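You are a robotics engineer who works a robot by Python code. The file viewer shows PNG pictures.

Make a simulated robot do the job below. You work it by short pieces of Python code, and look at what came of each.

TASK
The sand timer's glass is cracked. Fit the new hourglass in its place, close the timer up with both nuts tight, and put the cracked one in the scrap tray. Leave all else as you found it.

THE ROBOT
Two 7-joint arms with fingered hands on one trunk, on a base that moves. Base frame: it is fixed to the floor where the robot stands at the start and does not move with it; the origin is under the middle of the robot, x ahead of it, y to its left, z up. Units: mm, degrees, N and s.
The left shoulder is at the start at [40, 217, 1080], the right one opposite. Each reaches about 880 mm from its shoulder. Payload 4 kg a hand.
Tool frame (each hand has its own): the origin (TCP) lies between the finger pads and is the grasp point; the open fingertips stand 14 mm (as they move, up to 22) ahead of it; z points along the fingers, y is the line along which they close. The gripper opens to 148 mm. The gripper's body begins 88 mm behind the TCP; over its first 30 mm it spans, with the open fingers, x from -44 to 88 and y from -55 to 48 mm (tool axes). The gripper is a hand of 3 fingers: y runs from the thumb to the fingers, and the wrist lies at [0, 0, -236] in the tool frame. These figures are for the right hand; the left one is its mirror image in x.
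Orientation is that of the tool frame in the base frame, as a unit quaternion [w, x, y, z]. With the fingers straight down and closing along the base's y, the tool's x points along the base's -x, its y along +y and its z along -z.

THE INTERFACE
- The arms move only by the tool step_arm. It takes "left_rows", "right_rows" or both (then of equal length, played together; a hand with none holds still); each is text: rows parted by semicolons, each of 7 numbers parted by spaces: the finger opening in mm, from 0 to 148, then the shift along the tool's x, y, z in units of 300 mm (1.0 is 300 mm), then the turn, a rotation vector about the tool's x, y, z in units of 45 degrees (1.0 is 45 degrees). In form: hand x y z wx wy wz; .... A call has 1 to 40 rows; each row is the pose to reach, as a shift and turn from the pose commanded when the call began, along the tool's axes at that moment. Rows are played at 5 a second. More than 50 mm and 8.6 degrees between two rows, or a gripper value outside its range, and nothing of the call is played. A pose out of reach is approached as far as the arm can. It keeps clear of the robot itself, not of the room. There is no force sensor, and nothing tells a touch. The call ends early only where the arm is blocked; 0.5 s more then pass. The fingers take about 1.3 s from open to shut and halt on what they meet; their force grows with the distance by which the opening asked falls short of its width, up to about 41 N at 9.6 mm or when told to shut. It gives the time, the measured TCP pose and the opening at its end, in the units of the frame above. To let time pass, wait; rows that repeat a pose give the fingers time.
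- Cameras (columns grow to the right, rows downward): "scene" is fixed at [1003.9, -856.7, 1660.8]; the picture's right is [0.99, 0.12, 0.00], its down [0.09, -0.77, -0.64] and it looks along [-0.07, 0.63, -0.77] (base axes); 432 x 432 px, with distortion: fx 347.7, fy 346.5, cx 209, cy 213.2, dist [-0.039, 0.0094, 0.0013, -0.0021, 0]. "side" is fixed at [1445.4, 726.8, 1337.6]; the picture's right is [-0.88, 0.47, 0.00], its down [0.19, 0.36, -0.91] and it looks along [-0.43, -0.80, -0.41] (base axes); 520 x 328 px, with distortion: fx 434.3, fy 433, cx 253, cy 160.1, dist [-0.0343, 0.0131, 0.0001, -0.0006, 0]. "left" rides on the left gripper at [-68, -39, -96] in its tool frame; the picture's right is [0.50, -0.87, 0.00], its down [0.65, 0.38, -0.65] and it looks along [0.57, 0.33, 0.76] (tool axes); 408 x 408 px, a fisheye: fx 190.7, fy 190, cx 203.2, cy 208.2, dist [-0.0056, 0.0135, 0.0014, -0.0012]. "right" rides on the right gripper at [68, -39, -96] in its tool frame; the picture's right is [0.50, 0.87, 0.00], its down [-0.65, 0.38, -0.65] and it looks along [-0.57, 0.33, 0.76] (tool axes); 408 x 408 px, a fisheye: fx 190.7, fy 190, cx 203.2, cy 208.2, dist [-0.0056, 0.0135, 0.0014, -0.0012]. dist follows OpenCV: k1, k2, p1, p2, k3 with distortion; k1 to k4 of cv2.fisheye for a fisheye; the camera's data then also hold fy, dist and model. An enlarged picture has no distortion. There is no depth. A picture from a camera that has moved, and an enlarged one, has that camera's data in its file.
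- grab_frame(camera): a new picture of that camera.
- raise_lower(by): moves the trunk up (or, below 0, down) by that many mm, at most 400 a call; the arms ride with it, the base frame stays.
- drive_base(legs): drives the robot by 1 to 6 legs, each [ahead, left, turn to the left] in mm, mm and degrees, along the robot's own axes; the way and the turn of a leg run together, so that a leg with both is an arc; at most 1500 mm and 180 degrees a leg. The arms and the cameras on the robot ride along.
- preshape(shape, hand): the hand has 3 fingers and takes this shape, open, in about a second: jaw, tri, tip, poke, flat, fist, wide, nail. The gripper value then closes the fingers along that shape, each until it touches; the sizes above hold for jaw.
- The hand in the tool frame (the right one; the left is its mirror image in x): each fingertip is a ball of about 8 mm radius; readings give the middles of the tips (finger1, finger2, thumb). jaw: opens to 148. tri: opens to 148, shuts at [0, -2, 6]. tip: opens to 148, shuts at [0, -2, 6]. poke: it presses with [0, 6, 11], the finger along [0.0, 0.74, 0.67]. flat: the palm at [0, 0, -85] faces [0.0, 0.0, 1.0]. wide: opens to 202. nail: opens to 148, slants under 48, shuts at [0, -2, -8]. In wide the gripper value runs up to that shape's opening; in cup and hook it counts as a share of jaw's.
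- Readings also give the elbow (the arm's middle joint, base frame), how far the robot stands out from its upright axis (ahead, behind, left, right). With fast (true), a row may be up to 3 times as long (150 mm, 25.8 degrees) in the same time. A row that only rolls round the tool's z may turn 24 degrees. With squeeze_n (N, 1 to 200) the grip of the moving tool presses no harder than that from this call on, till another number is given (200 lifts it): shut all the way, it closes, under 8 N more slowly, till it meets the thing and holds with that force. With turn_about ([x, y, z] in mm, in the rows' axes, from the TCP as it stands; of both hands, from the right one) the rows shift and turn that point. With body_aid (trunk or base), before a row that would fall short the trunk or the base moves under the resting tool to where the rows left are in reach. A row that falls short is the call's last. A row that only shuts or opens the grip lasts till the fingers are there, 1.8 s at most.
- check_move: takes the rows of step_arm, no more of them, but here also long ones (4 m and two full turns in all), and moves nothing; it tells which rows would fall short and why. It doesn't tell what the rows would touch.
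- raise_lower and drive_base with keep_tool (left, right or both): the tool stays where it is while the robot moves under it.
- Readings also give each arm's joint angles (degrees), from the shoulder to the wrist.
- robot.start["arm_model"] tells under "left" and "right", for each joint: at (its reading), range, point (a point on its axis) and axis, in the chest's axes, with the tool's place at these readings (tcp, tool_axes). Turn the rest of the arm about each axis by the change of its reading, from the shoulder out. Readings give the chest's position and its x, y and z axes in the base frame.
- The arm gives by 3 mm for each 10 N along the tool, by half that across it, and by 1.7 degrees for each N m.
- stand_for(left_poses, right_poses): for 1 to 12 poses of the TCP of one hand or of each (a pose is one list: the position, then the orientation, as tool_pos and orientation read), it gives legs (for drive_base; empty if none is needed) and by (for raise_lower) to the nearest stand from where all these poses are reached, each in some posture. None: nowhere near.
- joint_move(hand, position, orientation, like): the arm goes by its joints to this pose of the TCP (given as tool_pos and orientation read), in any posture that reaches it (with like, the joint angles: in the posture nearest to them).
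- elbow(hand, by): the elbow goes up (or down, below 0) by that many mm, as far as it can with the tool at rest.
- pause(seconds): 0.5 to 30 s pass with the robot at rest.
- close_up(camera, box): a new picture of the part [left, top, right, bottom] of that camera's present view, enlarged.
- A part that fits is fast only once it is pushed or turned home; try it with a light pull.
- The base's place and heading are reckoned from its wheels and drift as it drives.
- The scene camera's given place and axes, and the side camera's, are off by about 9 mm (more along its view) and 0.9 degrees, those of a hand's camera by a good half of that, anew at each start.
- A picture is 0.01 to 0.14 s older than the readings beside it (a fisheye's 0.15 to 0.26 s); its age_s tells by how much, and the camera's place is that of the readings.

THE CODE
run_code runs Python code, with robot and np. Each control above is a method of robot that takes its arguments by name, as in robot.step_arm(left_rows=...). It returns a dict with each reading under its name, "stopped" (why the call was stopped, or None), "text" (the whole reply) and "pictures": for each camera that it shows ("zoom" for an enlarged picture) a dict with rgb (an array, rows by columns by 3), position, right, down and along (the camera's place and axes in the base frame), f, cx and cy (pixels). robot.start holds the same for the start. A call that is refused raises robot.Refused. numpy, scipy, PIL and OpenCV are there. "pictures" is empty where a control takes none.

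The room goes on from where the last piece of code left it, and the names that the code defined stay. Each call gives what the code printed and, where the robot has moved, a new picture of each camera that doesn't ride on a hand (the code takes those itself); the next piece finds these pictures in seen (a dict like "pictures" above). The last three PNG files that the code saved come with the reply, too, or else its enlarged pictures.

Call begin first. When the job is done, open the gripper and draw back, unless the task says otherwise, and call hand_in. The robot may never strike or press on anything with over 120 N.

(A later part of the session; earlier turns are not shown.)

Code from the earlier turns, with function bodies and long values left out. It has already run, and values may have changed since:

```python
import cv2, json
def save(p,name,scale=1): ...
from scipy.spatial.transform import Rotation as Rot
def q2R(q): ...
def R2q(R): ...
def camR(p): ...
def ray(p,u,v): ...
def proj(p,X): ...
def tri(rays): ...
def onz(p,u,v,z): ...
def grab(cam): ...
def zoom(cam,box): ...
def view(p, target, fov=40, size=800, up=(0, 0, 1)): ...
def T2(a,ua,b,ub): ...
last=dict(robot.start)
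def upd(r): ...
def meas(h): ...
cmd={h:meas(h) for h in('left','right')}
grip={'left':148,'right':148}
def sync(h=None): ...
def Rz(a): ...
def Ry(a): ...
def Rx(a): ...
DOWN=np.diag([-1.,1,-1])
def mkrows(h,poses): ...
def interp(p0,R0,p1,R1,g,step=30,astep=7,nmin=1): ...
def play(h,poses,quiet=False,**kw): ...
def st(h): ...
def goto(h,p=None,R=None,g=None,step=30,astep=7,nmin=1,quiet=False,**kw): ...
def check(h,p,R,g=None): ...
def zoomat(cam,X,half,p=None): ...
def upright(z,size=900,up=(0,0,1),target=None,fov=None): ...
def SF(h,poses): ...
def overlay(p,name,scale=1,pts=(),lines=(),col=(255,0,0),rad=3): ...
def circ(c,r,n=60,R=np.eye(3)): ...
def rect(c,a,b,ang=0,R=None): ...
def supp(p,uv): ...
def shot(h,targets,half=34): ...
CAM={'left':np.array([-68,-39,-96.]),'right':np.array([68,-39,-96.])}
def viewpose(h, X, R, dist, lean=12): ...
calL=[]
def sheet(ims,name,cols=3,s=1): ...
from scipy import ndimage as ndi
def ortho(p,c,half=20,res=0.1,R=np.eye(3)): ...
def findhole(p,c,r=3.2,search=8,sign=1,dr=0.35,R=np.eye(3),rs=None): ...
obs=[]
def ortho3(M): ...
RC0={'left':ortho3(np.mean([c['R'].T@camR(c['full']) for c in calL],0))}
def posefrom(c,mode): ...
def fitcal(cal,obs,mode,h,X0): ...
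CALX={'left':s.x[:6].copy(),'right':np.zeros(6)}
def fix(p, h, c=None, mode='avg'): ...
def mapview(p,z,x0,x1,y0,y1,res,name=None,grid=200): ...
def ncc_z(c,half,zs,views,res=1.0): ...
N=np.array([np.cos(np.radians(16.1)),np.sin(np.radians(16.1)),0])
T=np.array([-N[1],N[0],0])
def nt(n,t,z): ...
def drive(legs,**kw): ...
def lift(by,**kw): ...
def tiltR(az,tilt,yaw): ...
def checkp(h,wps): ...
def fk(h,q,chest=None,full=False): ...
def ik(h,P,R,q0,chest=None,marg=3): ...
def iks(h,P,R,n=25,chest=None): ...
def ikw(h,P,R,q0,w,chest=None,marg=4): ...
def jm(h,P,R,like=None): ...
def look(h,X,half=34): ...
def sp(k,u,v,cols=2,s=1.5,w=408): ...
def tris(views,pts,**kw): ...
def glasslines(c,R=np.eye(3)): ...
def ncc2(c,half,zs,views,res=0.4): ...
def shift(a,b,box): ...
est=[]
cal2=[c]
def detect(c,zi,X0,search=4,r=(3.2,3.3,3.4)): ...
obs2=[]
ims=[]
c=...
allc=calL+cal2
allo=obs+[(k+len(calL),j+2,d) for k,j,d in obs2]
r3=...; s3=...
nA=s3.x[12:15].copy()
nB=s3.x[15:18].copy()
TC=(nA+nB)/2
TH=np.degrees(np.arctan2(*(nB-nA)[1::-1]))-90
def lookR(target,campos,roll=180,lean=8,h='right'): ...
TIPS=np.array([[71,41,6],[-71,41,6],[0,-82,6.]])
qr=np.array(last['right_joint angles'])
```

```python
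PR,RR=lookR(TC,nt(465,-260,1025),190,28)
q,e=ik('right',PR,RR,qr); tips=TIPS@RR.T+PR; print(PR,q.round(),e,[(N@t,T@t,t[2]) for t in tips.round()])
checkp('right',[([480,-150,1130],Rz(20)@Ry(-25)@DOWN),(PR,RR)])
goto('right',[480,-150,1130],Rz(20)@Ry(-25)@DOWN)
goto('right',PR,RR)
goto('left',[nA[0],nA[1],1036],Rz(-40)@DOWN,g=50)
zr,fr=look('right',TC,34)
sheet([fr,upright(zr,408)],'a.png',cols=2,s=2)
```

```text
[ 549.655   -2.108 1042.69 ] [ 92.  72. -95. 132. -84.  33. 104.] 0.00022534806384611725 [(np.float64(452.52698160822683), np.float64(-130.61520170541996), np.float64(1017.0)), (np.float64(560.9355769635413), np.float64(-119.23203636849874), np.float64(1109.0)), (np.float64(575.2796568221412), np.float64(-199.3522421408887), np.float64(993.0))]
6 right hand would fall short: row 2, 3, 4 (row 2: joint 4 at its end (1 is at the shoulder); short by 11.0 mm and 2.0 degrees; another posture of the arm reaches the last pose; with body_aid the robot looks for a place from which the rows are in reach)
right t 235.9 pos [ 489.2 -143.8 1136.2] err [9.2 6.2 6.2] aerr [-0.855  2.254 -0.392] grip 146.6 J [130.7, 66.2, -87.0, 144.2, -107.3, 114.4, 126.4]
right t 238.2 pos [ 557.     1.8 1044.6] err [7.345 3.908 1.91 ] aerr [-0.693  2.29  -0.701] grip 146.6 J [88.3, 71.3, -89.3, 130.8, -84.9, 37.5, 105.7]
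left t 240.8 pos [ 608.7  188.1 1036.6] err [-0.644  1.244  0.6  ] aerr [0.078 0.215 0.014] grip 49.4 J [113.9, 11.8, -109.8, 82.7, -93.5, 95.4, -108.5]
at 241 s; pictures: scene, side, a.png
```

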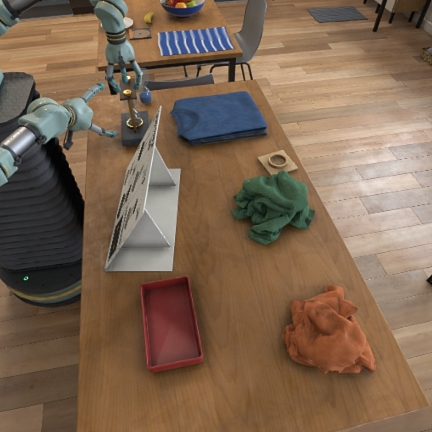

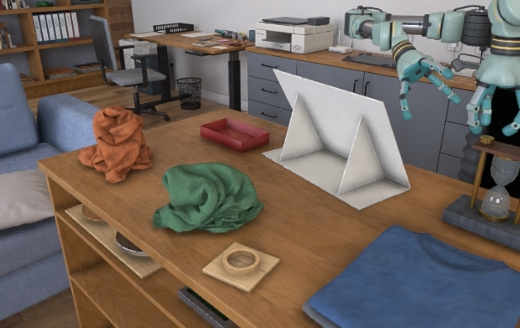

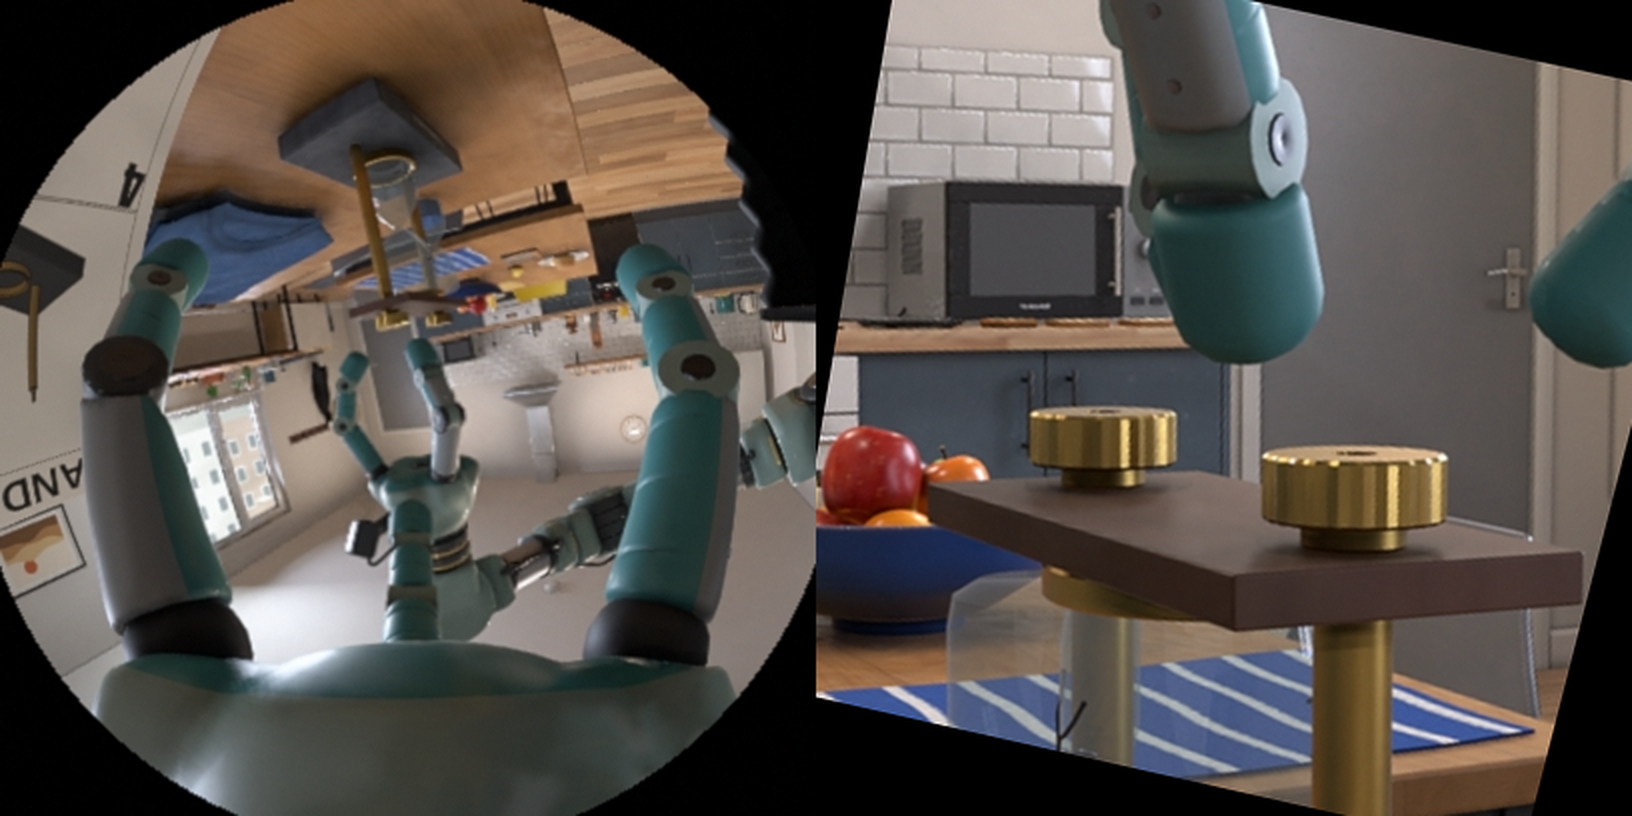

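```python
sync('right')
def intool(c,zi=0):
    # picture with the camera's pose given in the tool frame (z up = -tool z kept as the tool's own axes)
    h=c['h']; x=CALX[h]; Rc=RC0[h]@Rot.from_rotvec(np.radians(x[3:6])).as_matrix()
    q=dict(c['z'][zi] if zi is not None else c['full']); q.update(position=CAM[h]+x[:3],right=Rc[:,0],down=Rc[:,1],along=Rc[:,2]); return q
def holeoff(X0,zt=None,search=5,r=(3.2,3.3,3.4),sign=1):
    # offset (base axes) of a hole from the tool's axis
    c=shot('left',[X0]); z=fix(c['z'][0],'left',c); P,R=posefrom(c,'avg')
    X,rr,sc,im=findhole(z,X0,search=search,rs=list(r),sign=sign)
    ax=P+R[:,2]*(X[2]-P[2])/R[2,2]
    return (X-ax),sc,im,c
def sideview(X,half=30,res=0.1,box=34,cam='right',grid=True):
    if cam=='right':
        p=grab('right'); u,v=proj(p,X)[0]; z=zoom('right',[u-box,v-box,u+box,v+box]); z=fix(z,'right',dict(h='right',full=p,P=meas('right')[0],R=meas('right')[1],cmd=cmd['right']))
    a=np.array(X)-z['position']; a[2]=0; a/=np.linalg.norm(a); r_=np.cross(a,[0,0,1])
    im,_=ortho(z,np.array(X)+SOFF,half,res,R=np.stack([r_,[0,0,1],-a],1)); im=im.copy(); n=im.shape[0]
    if grid:
        for k in range(-half,half+1,5):
            y=int(n/2-k/res); cv2.line(im,(0,y),(12,y),(255,255,255),1); cv2.putText(im,str(k),(14,y+4),0,0.35,(255,255,255),1); cv2.line(im,(y,0),(y,10 if k else 25),(255,255,255),1)
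    return im
SOFF=np.zeros(3)
goto('left',[nA[0],nA[1]-1,1022],Rz(-50)@DOWN,g=46,step=8)
off,sc,im,c=holeoff(nA); print(off,sc)
goto('left',cmd['left'][0]+[off[0],off[1],-11],step=4)
off,sc,im,c=holeoff(nA); print(off,sc)
sheet([c['z'][0],sideview(nA,30,0.1)],'a.png',cols=2,s=1.4)
```

```text
left t 242.2 pos [ 609.7  187.  1022.1] err [0.356 1.144 0.1  ] aerr [ 0.263 -0.249 -0.158] grip 44.9 J [112.7, 11.8, -110.2, 83.8, -94.3, 93.5, -116.7]
[-0.541  0.678  0.   ] 0.551016275714093
left t 243.6 pos [ 609.9  187.2 1012.4] err [1.097 0.666 1.4  ] aerr [ 0.263 -0.249 -0.158] grip 44.8 J [111.7, 12.1, -110.4, 84.7, -94.9, 92.4, -115.6]
[0.567 0.512 0.   ] 0.6296401114628086
at 244 s; pictures: scene, side, a.png
```

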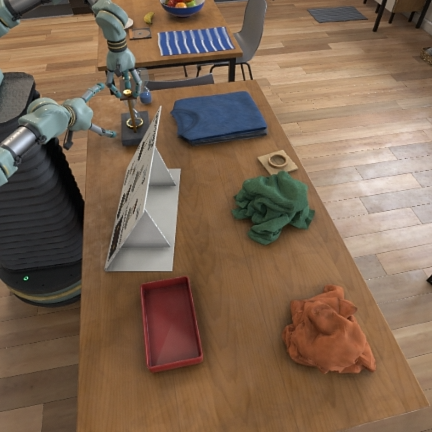

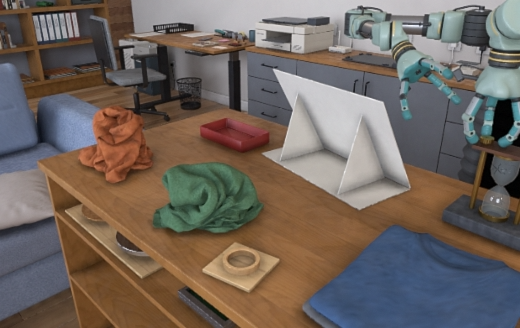

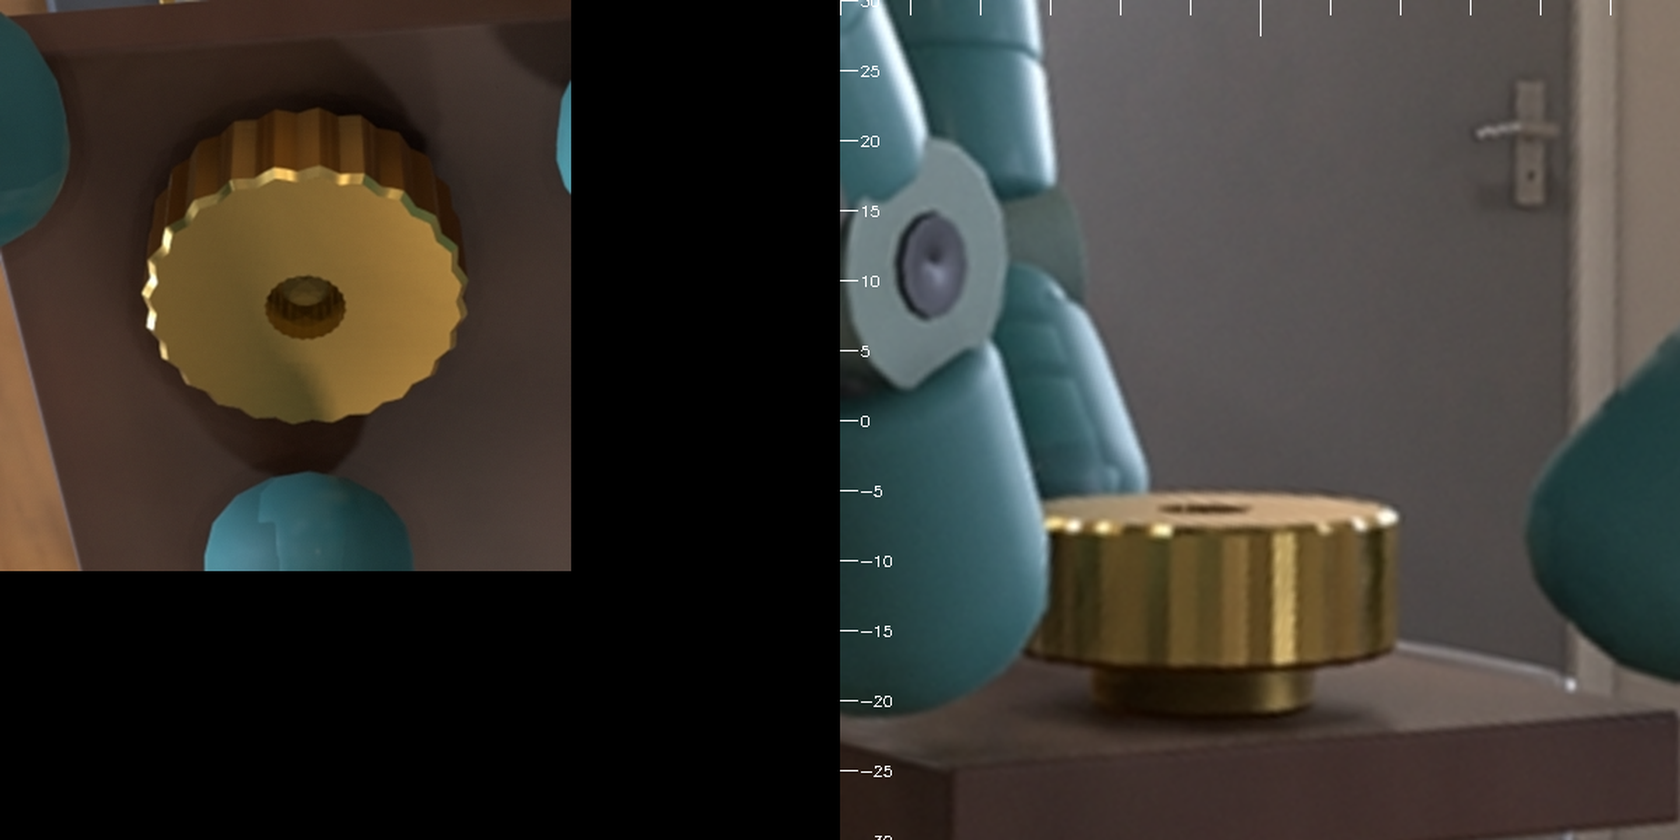

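```python
a_=nA-fr['position']; a_[2]=0; a_/=np.linalg.norm(a_); RS=np.cross(a_,[0,0,1]); AS=a_
SOFF=-3.9*RS+np.array([0,0,-6.3])
goto('left',cmd['left'][0]+[0.2,0.2,-1.2],quiet=True)
def yaw_of(R): return np.degrees(np.arctan2(-R[1,0],-R[0,0]))
YAW={'left':-50.}
def turn(to,dz=0,rate=12,h='left',**kw):
    P,R=cmd[h]; a=to-YAW[h]; n=int(max(1,np.ceil(abs(a)/rate)))
    r=play(h,[(P+[0,0,dz*i/n],Rz(a*i/n)@R,grip[h]) for i in range(1,n+1)],**kw); YAW[h]=to; return r
def basepic(): return zoom('side',[435,175,520,245])
b0=basepic()
goto('left',g=0,squeeze_n=15); upd(robot.pause(seconds=0.5)); print(last['left_fingertips'])
c=shot('left',[nA]); ims=[ortho(fix(c['z'][0],'left',c),nA,25,0.1)[0],sideview(nA,25)]
turn(-42.5,rate=4)
c=shot('left',[nA]); ims+=[ortho(fix(c['z'][0],'left',c),nA,25,0.1)[0],sideview(nA,25)]
turn(-20,rate=5)
c=shot('left',[nA]); ims+=[ortho(fix(c['z'][0],'left',c),nA,25,0.1)[0],sideview(nA,25)]
sheet([ims[i] for i in (0,2,4,1,3,5)],'a.png',cols=3)
b1=basepic(); print('base shift',shift(b0,b1,[20,60,300,280])); sheet([b0,b1],'b.png',cols=2)
```

```text
left t 246.3 pos [ 610.1  187.8 1010.2] err [1.097 1.066 0.4  ] aerr [ 0.311 -0.145 -0.158] grip 20.0 J [111.5, 12.0, -110.5, 84.4, -94.9, 92.3, -115.8]
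[[-15.3, 10.0, 4.9], [16.0, 9.4, 5.6], [0.2, -19.1, 6.2]]
left t 248.4 pos [ 610.3  188.  1010.1] err [1.297 1.266 0.3  ] aerr [ 0.148  0.065 -0.06 ] grip 20.9 J [111.3, 12.1, -110.3, 84.3, -95.1, 92.6, -108.4]
left t 251.0 pos [ 610.2  188.2 1010.2] err [1.197 1.466 0.4  ] aerr [-0.186  0.265 -0.036] grip 20.4 J [111.0, 12.3, -109.7, 84.2, -95.4, 93.1, -86.1]
base shift [0.048 0.084 0.999]
at 252 s; pictures: scene, side, a.png, b.png
```

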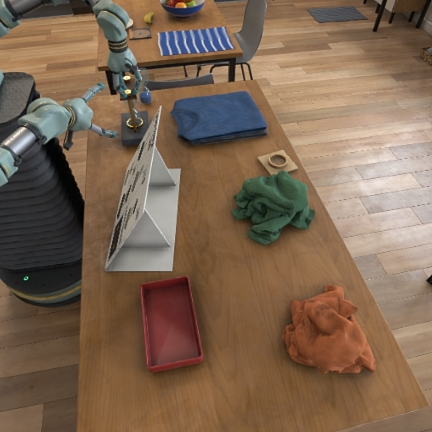

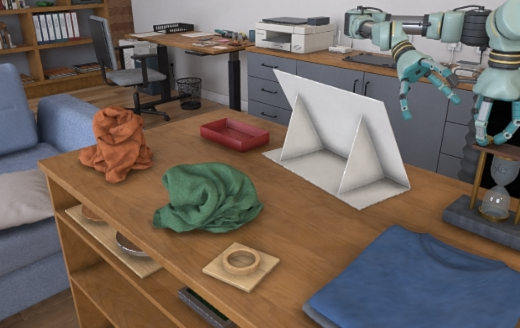

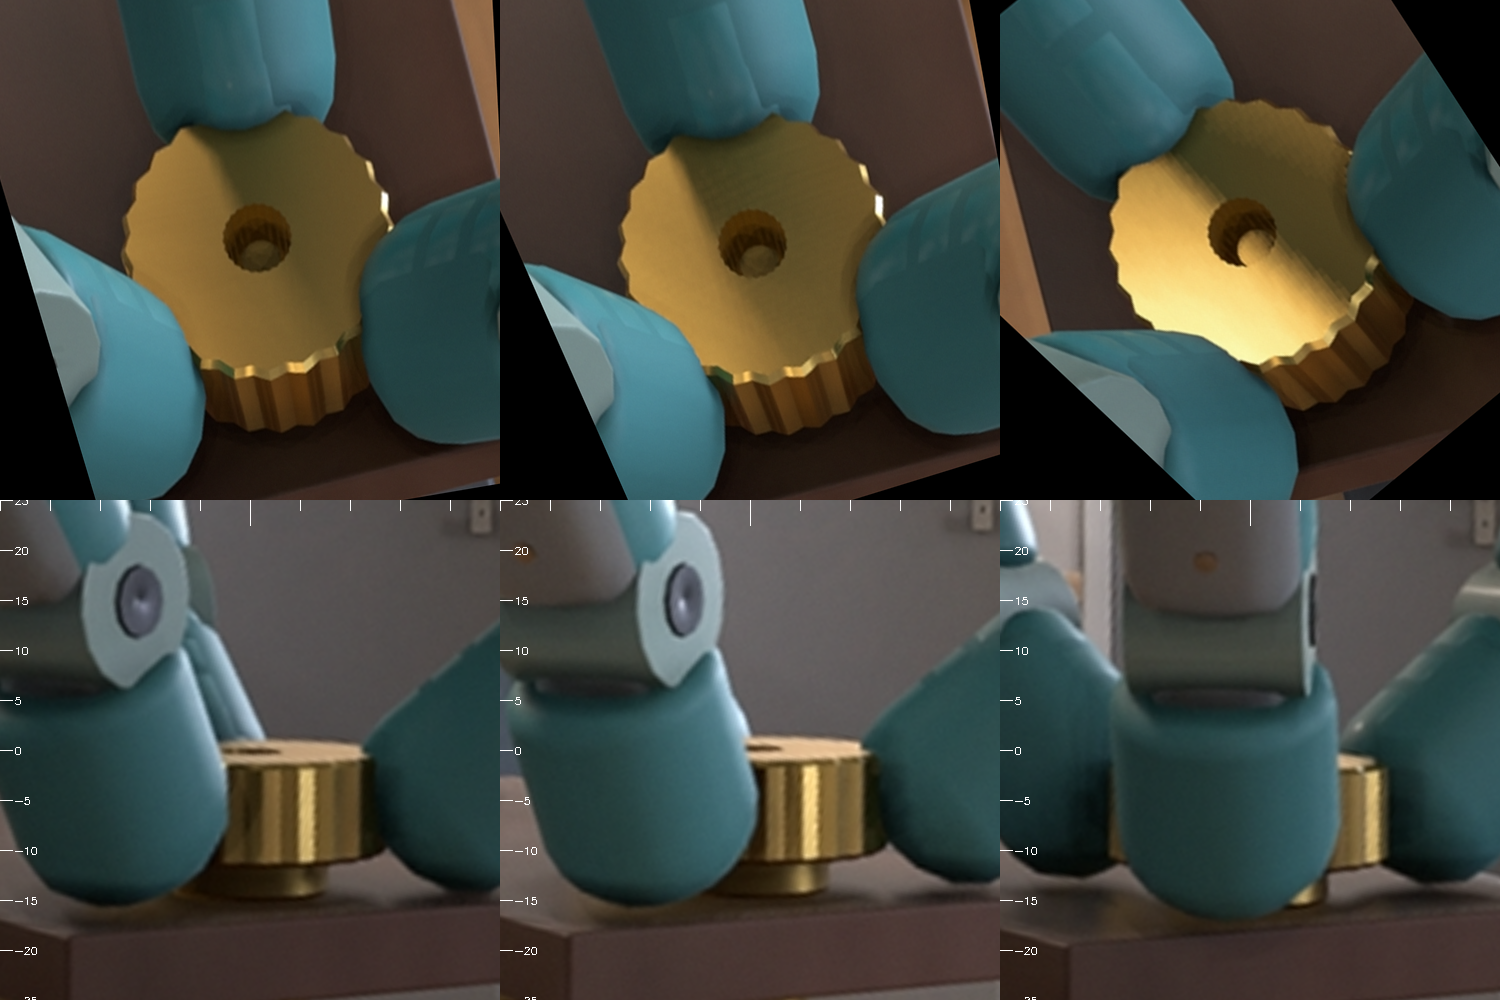

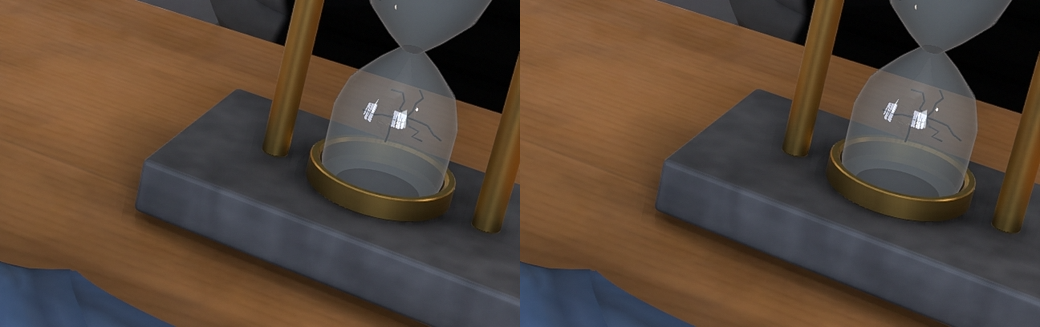

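```python
def rimprofile(z,X,a0,a1):
    ang=np.radians(np.arange(a0,a1,0.25)); rs=np.arange(12.3,15.3,0.05)
    P=np.array(X)+np.stack([np.outer(np.cos(ang),rs),np.outer(np.sin(ang),rs),np.zeros((len(ang),len(rs)))],-1)
    m=proj(z,P.reshape(-1,3)).reshape(len(ang),len(rs),2).astype(np.float32)
    im=cv2.remap(z['rgb'],m[...,0],m[...,1],cv2.INTER_CUBIC).astype(float)
    g=np.log(im[...,:2].mean(2)+10)-0.7*np.log(im[...,2]+10)
    d=-np.gradient(ndi.gaussian_filter(g,(1,2)),axis=1); return ang,rs[d.argmax(1)]
def phase(c,X0,nteeth=24):
    z=fix(c['z'][0],'left',c); X,rr,sc,im=findhole(z,X0,search=4,rs=[3.3,3.4]); P,R=posefrom(c,'avg')
    az=np.degrees(np.arctan2(X[1]-z['position'][1],X[0]-z['position'][0])); F=0
    for s_ in (-1,1):
        ang,r=rimprofile(z,X,az+s_*58-22.5,az+s_*58+22.5); r=r-np.polyval(np.polyfit(ang,r,1),ang); F+=np.mean(r*np.exp(1j*nteeth*ang))
    return (np.degrees(np.angle(F))/nteeth)%(360/nteeth),abs(F),yaw_of(R)
RP=grab('right'); RP=fix(RP,'right')
def sideview(X,half=30,res=0.1,box=34,grid=True):
    u,v=proj(RP,X)[0]; z=dict(zoom('right',[u-box,v-box,u+box,v+box])); z.update({k:RP[k] for k in('position','right','down','along')})
    a=np.array(X)-z['position']; a[2]=0; a/=np.linalg.norm(a); r_=np.cross(a,[0,0,1])
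    im,_=ortho(z,np.array(X)+SOFF,half,res,R=np.stack([r_,[0,0,1],-a],1)); im=im.copy(); n=im.shape[0]
    if grid:
        for k in range(-half,half+1,5):
            y=int(n/2-k/res); cv2.line(im,(0,y),(12,y),(255,255,255),1); cv2.putText(im,str(k),(14,y+4),0,0.35,(255,255,255),1); cv2.line(im,(y,0),(y,10 if k else 25),(255,255,255),1)
    return im
ims=[]
for y in (-20,-15,-10,-5):
    if y!=-20: turn(y,rate=3,quiet=True)
    c=shot('left',[nA]); print(y,phase(c,nA),last['left_grip_width']); ims.append(c['z'][0])
sheet(ims,'a.png',cols=4)
```

```text
-20 (np.float64(6.551818698236285), np.float64(0.1918496546522899), np.float64(-20.000848108105192)) 20.3
-15 (np.float64(5.581940133356466), np.float64(0.20845594370552767), np.float64(-15.18728536585303)) 20.1
-10 (np.float64(13.358878178898667), np.float64(0.18908996381456128), np.float64(-9.87719571294882)) 19.9
-5 (np.float64(3.2754660241897646), np.float64(0.18072345711488705), np.float64(-5.129096952360776)) 19.9
at 256 s; pictures: scene, side, a.png
```

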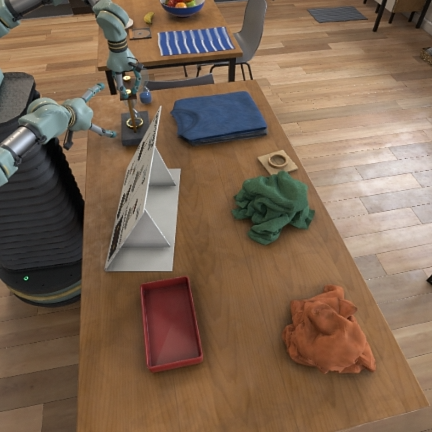

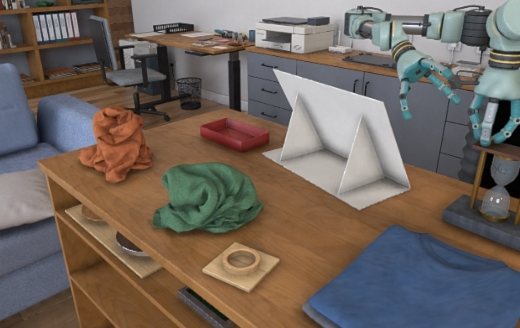

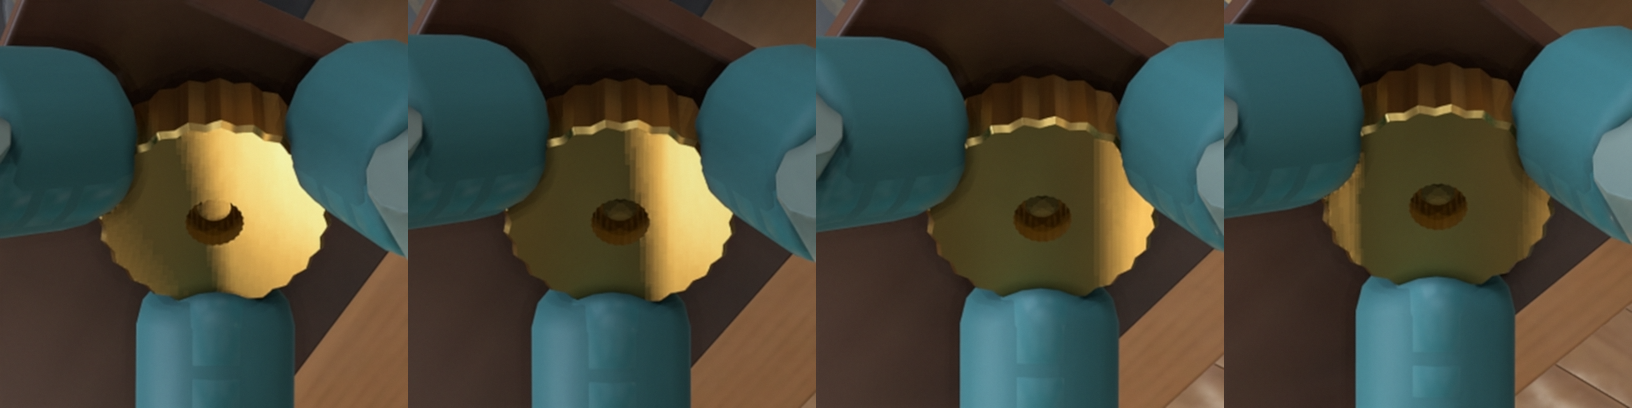

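```python
ims=[]
for y,dz in ((10+7.5,0),(70,0.2),(130,0.3),(190,0.3),(237.5,0.2)):
    turn(y,dz=dz,rate=10,quiet=True)
    c=shot('left',[nA]); ph=phase(c,nA); print(y,'phase-yaw',round((ph[0]-ph[2])%15,1),round(ph[1],2),last['left_grip_width'],last['left_tool_pos'],last['left_joint angles'][6]); ims.append(sideview(nA,25))
sheet(ims,'a.png',cols=3); print('base shift',shift(b0,basepic(),[20,60,300,280]))
```

```text
17.5 phase-yaw 9.5 0.17 19.9 [608.6, 188.3, 1012.1] -48.7
70 phase-yaw 9.8 0.19 20.8 [608.8, 188.1, 1012.1] 3.7
130 phase-yaw 8.1 0.19 20.8 [608.8, 188.6, 1010.7] 63.5
190 phase-yaw 11.2 0.15 20.8 [608.6, 188.2, 1010.9] 123.3
237.5 phase-yaw 6.2 0.19 20.4 [609.1, 188.5, 1011.0] 169.9
base shift [0.486 0.308 0.99 ]
at 267 s; pictures: scene, side, a.png
```

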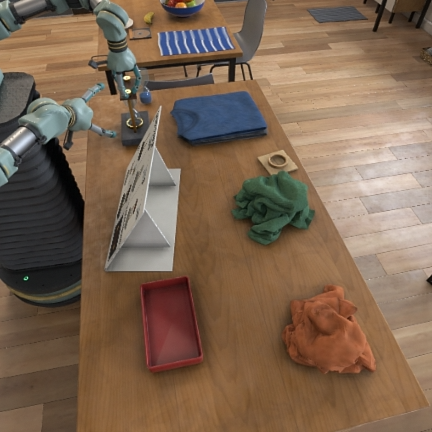

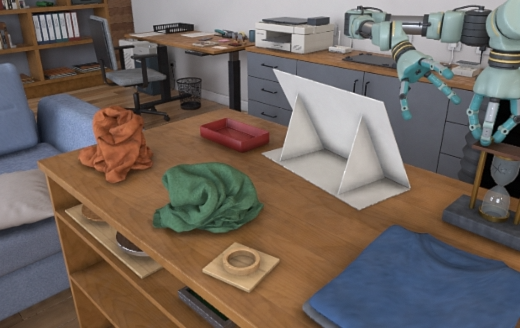

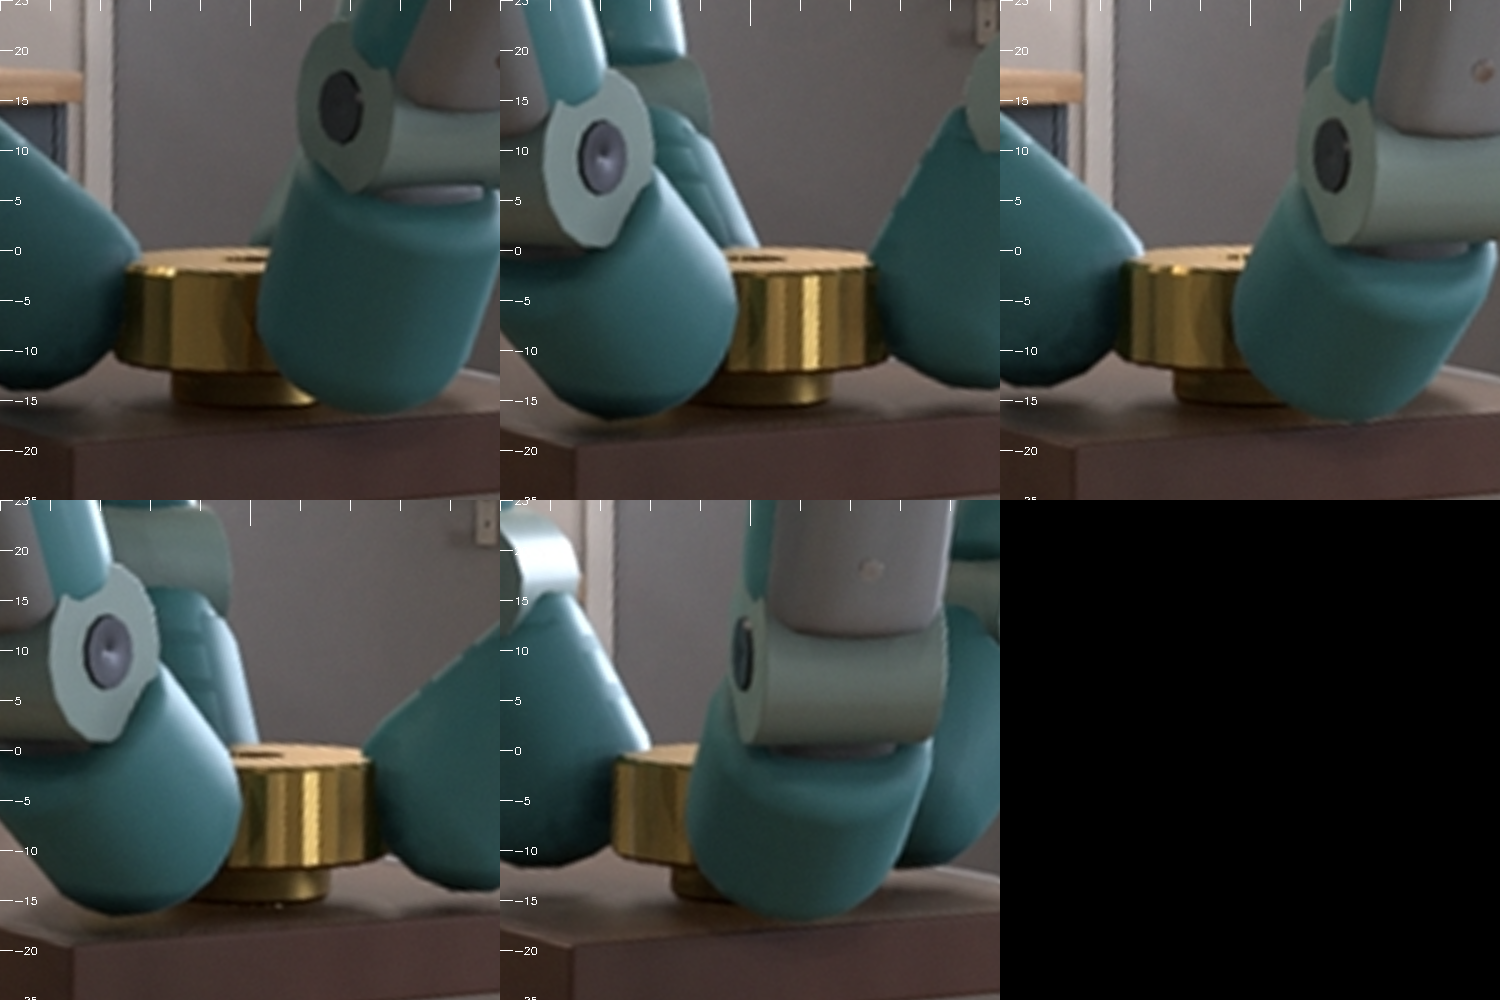

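```python
goto('left',g=44,quiet=True)
turn(-80,rate=22)
s1=sideview(nA,25); c=shot('left',[nA]); print(phase(c,nA)); off,sc,im,c=holeoff(nA); print(off)
goto('left',cmd['left'][0]+[0,0,22],quiet=True); upd(robot.pause(seconds=0.5))
sheet([s1,sideview(nA,25),sideview(nB,25)],'a.png',cols=3,s=1.2); print('base shift',shift(b0,basepic(),[20,60,300,280]))
```

```text
left t 272.2 pos [ 608.7  188.9 1012.4] err [-0.303  2.166  1.6  ] aerr [0.074 0.088 0.139] grip 43.0 J [112.1, 12.1, -111.2, 84.4, -93.9, 91.8, -145.8]
(np.float64(4.63145332799722), np.float64(0.17065002624222864), np.float64(-79.7708137391916))
[ 0.666 -0.926  0.   ]
base shift [-0.073 -0.014  0.999]
at 274 s; pictures: scene, side, a.png
```

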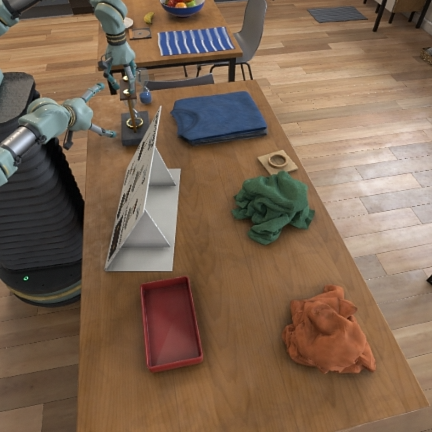

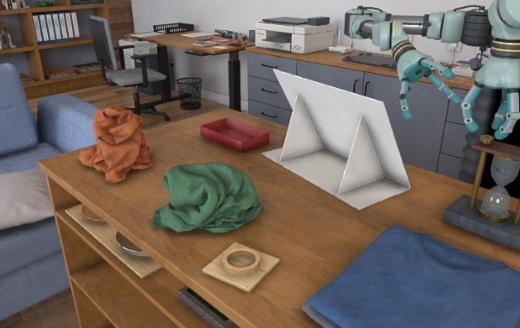

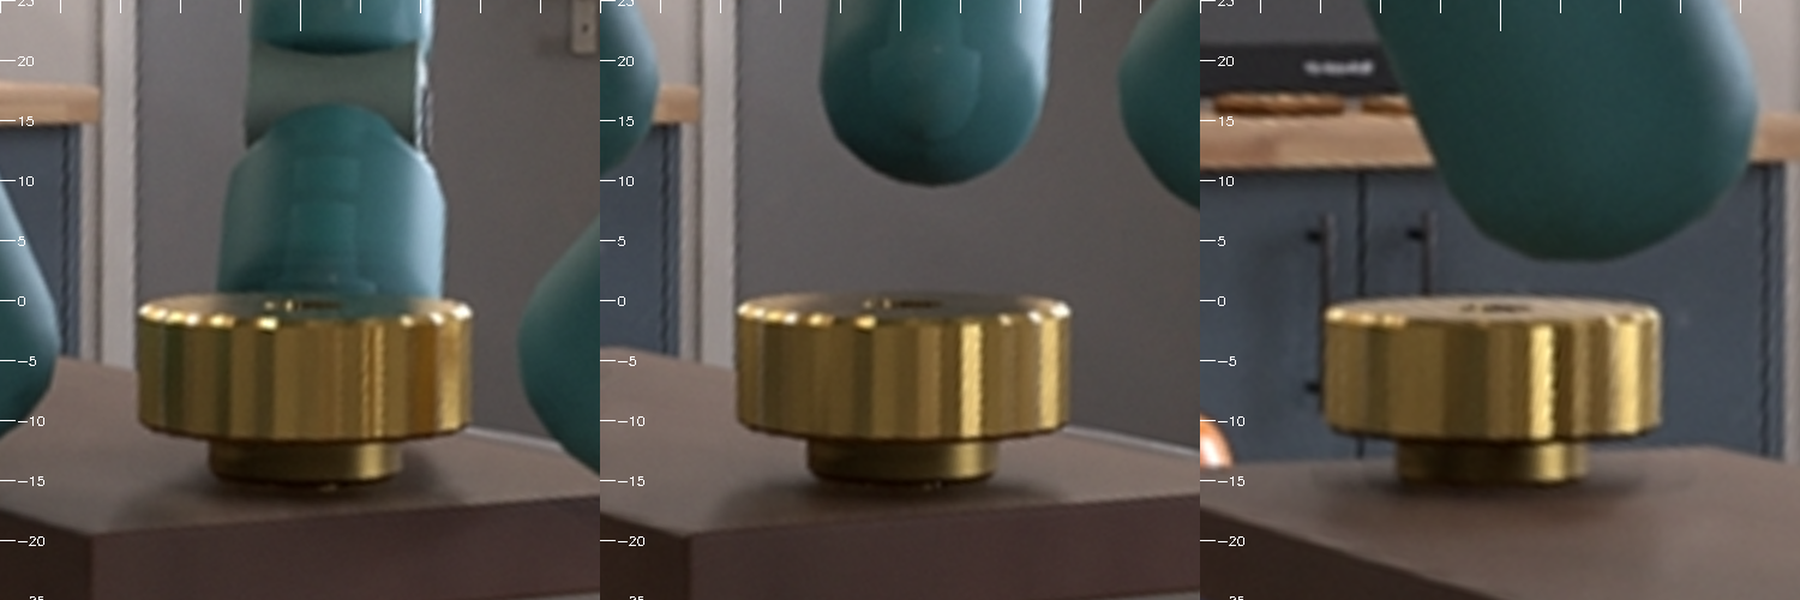

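```python
def nutpos(im,tmpl=None):
    # nut's place in a 25-half side view, against the first view of it
    f=lambda i:cv2.GaussianBlur(np.log(i[...,0].astype(np.float32)+15)-np.log(i[...,2].astype(np.float32)+15),(0,0),1.5)
    T_=f(TMPL)[235:385,105:400]; r=cv2.matchTemplate(f(im),T_,cv2.TM_CCOEFF_NORMED); _,mx,_,(x,y)=cv2.minMaxLoc(r)
    return round((x-105)*0.1,1),round((235-y)*0.1,1),round(mx,2)
TMPL=s1.copy()
goto('left',cmd['left'][0]+[0.3,-0.5,-22],step=8,quiet=True)
log=[]; ims=[]
def stroke(X,rise=0.86,sq=12):
    goto('left',g=0,squeeze_n=sq,quiet=True); w=last['left_grip_width']
    r=turn(230,dz=rise,rate=15,quiet=True); w2=last['left_grip_width']; pz=last['left_tool_pos']
    goto('left',g=42,quiet=True)
    turn(-80,rate=23,quiet=True); upd(robot.pause(seconds=0.5))
    im=sideview(X,25); print('w',w,w2,'pos',pz,'cmd',cmd['left'][0],'nut',nutpos(im),'t',last['t']); return im
for i in range(3): ims.append(stroke(nA))
sheet(ims,'a.png',cols=3); print('base shift',shift(b0,basepic(),[20,60,300,280]))
```

```text
w 19.3 20.4 pos [609.8, 188.4, 1011.8] cmd [ 609.303  186.234 1011.66 ] nut (-0.2, 0.9, 0.94) t 287.0
w 24.1 23.0 pos [609.3, 187.5, 1012.3] cmd [ 609.303  186.234 1012.52 ] nut (0.2, 1.8, 0.98) t 298.5
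w 21.4 20.0 pos [609.3, 188.6, 1013.7] cmd [ 609.303  186.234 1013.38 ] nut (-0.4, 2.7, 0.96) t 310.0
base shift [-0.031  0.011  0.999]
at 310 s; pictures: scene, side, a.png
```

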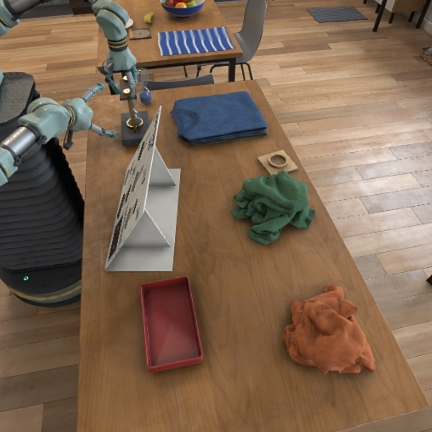

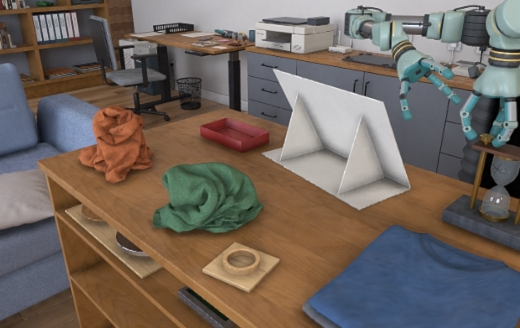

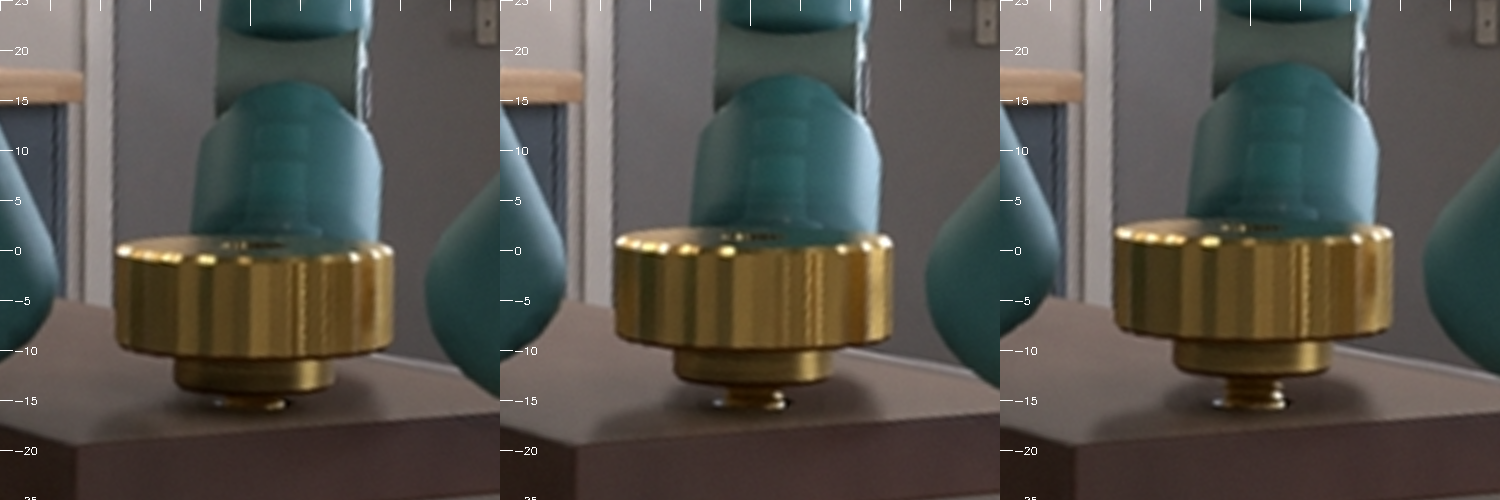

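```python
def nutz(im):
    f=lambda i:cv2.GaussianBlur(np.log(i[...,0].astype(np.float32)+15)-np.log(i[...,2].astype(np.float32)+15),(0,0),1.5)
    T_=f(TMPL)[225:385,215:290]; r=cv2.matchTemplate(f(im)[:,205:300],T_,cv2.TM_CCOEFF_NORMED); _,mx,_,(x,y)=cv2.minMaxLoc(r)
    return round((225-y)*0.1,1),round(mx,2)
def stroke2(X,sq=10,pull=1.5):
    goto('left',g=0,squeeze_n=sq,quiet=True)
    turn(160,dz=(160-YAW['left'])/360,rate=15,quiet=True); upd(robot.pause(seconds=0.5))
    i0=sideview(X,25); P=cmd['left'][0].copy()
    goto('left',P+[0,0,pull],quiet=True); upd(robot.pause(seconds=0.5))
    i1=sideview(X,25); z0,z1=nutz(i0),nutz(i1); print('before pull',z0,'after',z1,'w',last['left_grip_width'],'cmd',P)
    if z1[0]-z0[0]>0.6: print('free?'); return True,[i0,i1]
    goto('left',P,quiet=True); goto('left',g=42,quiet=True); turn(-95,rate=23,quiet=True)
    return False,[i0,i1]
ims=[]
for i in range(3):
    free,im=stroke2(nA); ims+=im
    if free: break
sheet(ims,'a.png',cols=4,s=0.8); print('base shift',shift(b0,basepic(),[20,60,300,280]))
```

```text
before pull (3.9, 0.99) after (5.1, 0.98) w 23.1 cmd [ 609.303  186.234 1014.047]
free?
base shift [0.249 0.22  0.997]
at 317 s; pictures: scene, side, a.png
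```

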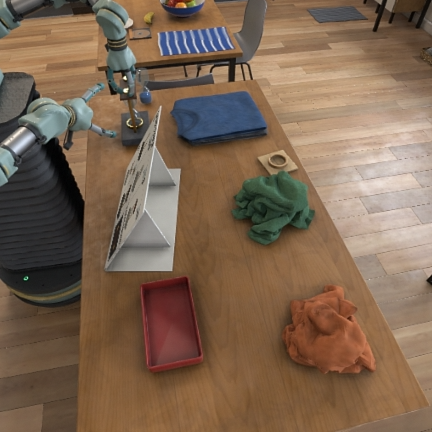

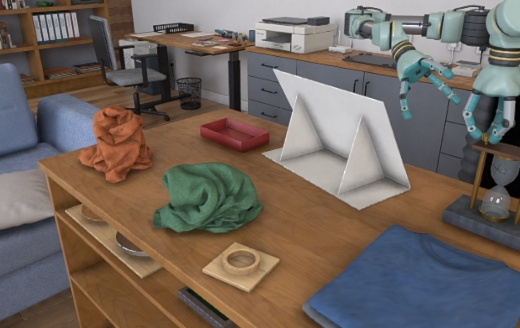

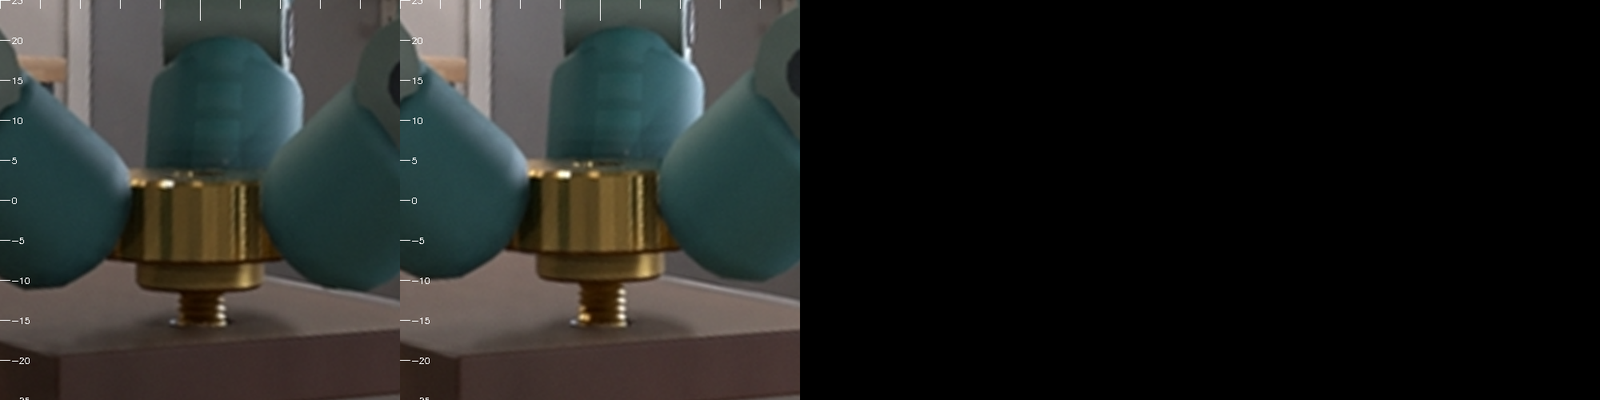

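```python
PA_free=np.array([609.303,186.234,1014.047]); ims=[]
for dz in (4,8,14):
    goto('left',PA_free+[0,0,dz],step=2,quiet=True); upd(robot.pause(seconds=0.5)); ims.append(sideview(nA,25))
goto('left',PA_free+[0,0,30],step=5); 
c=shot('left',[nA+[0,0,20]],45); ims.append(sideview(nA,25)); refA=c
sheet(ims,'a.png',cols=4,s=0.85); save(c['z'][0],'b.png',2); print('base shift',shift(b0,basepic(),[20,60,300,280]))
```

```text
left t 323.0 pos [ 609.4  187.7 1045.7] err [0.097 1.466 1.653] aerr [ 0.133  0.093 -0.036] grip 23.8 J [111.5, 12.9, -104.1, 82.7, -99.5, 101.1, 90.4]
base shift [0.022 0.138 0.999]
at 323 s; pictures: scene, side, a.png, b.png
```

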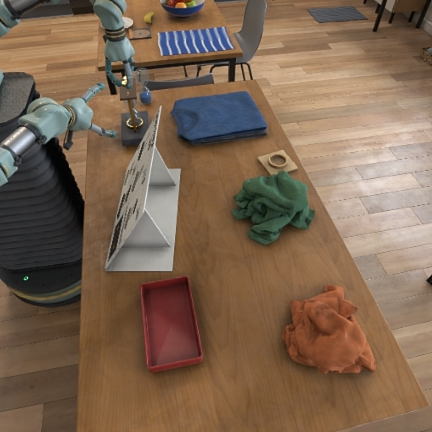

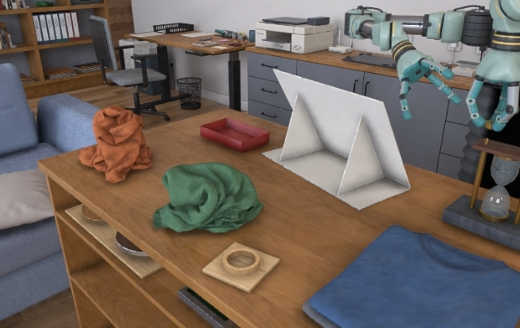

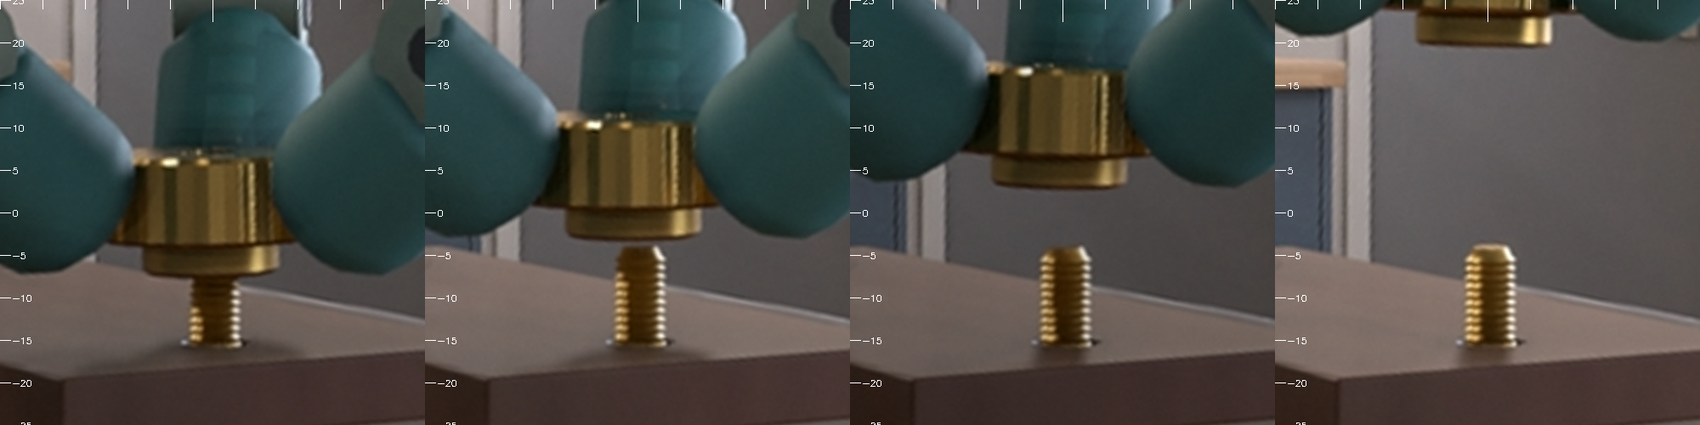

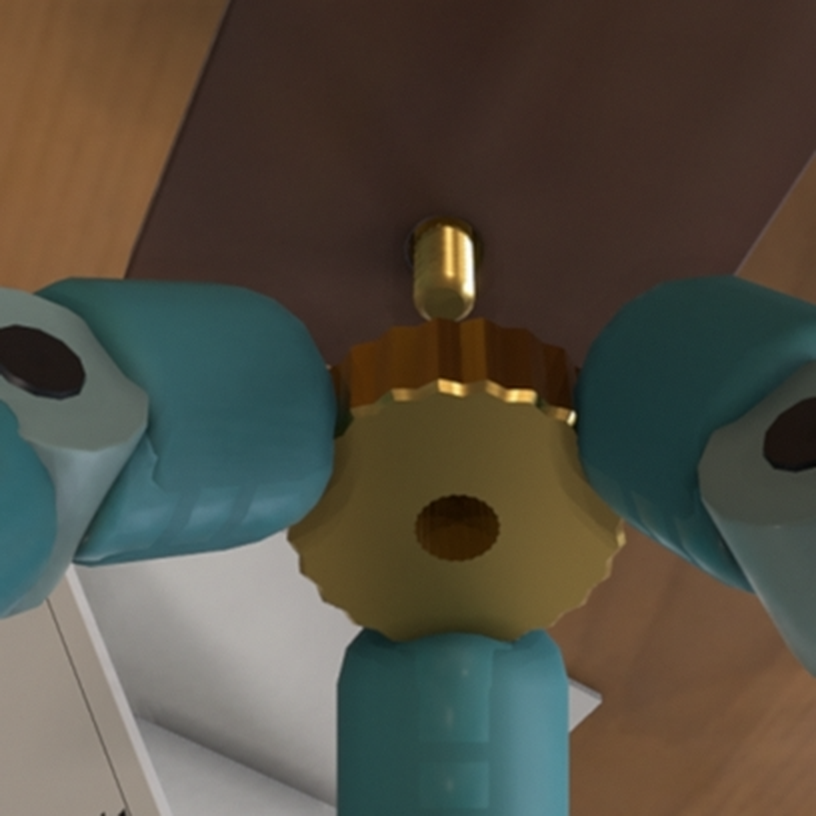

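```python
SA=nt(502,-10,0); SB=nt(502,55,0)
goto('left',[SA[0],SA[1],1045],step=20)
goto('left',[SA[0],SA[1],900],step=20)
goto('left',[SA[0],SA[1],826],step=10)
print(last['left_elbow'])
c=shot('left',[SA+[0,0,820]],45)
zs_=zoom('scene',[75,115,145,185])
sheet([c['z'][0],zs_,grab('right')],'a.png',cols=3,s=1.3)
```

```text
left t 325.4 pos [ 487.1  131.5 1045. ] err [2.016 1.896 0.   ] aerr [ 0.206 -0.153 -0.036] grip 24.2 J [112.6, 14.9, -96.2, 111.1, -100.2, 98.7, 119.1]
left t 327.6 pos [484.5 130.5 899.8] err [-0.584  0.896 -0.2  ] aerr [ 0.133  0.093 -0.149] grip 23.5 J [97.2, 13.2, -105.7, 114.1, -115.5, 88.4, 129.6]
left t 329.7 pos [484.3 132.8 827.4] err [-0.784  3.196  1.4  ] aerr [ 0.113 -0.02  -0.149] grip 23.4 J [89.3, 12.1, -110.5, 111.0, -123.0, 84.2, 131.9]
[431.6, 389.9, 1160.4]
at 330 s; pictures: scene, side, a.png
```

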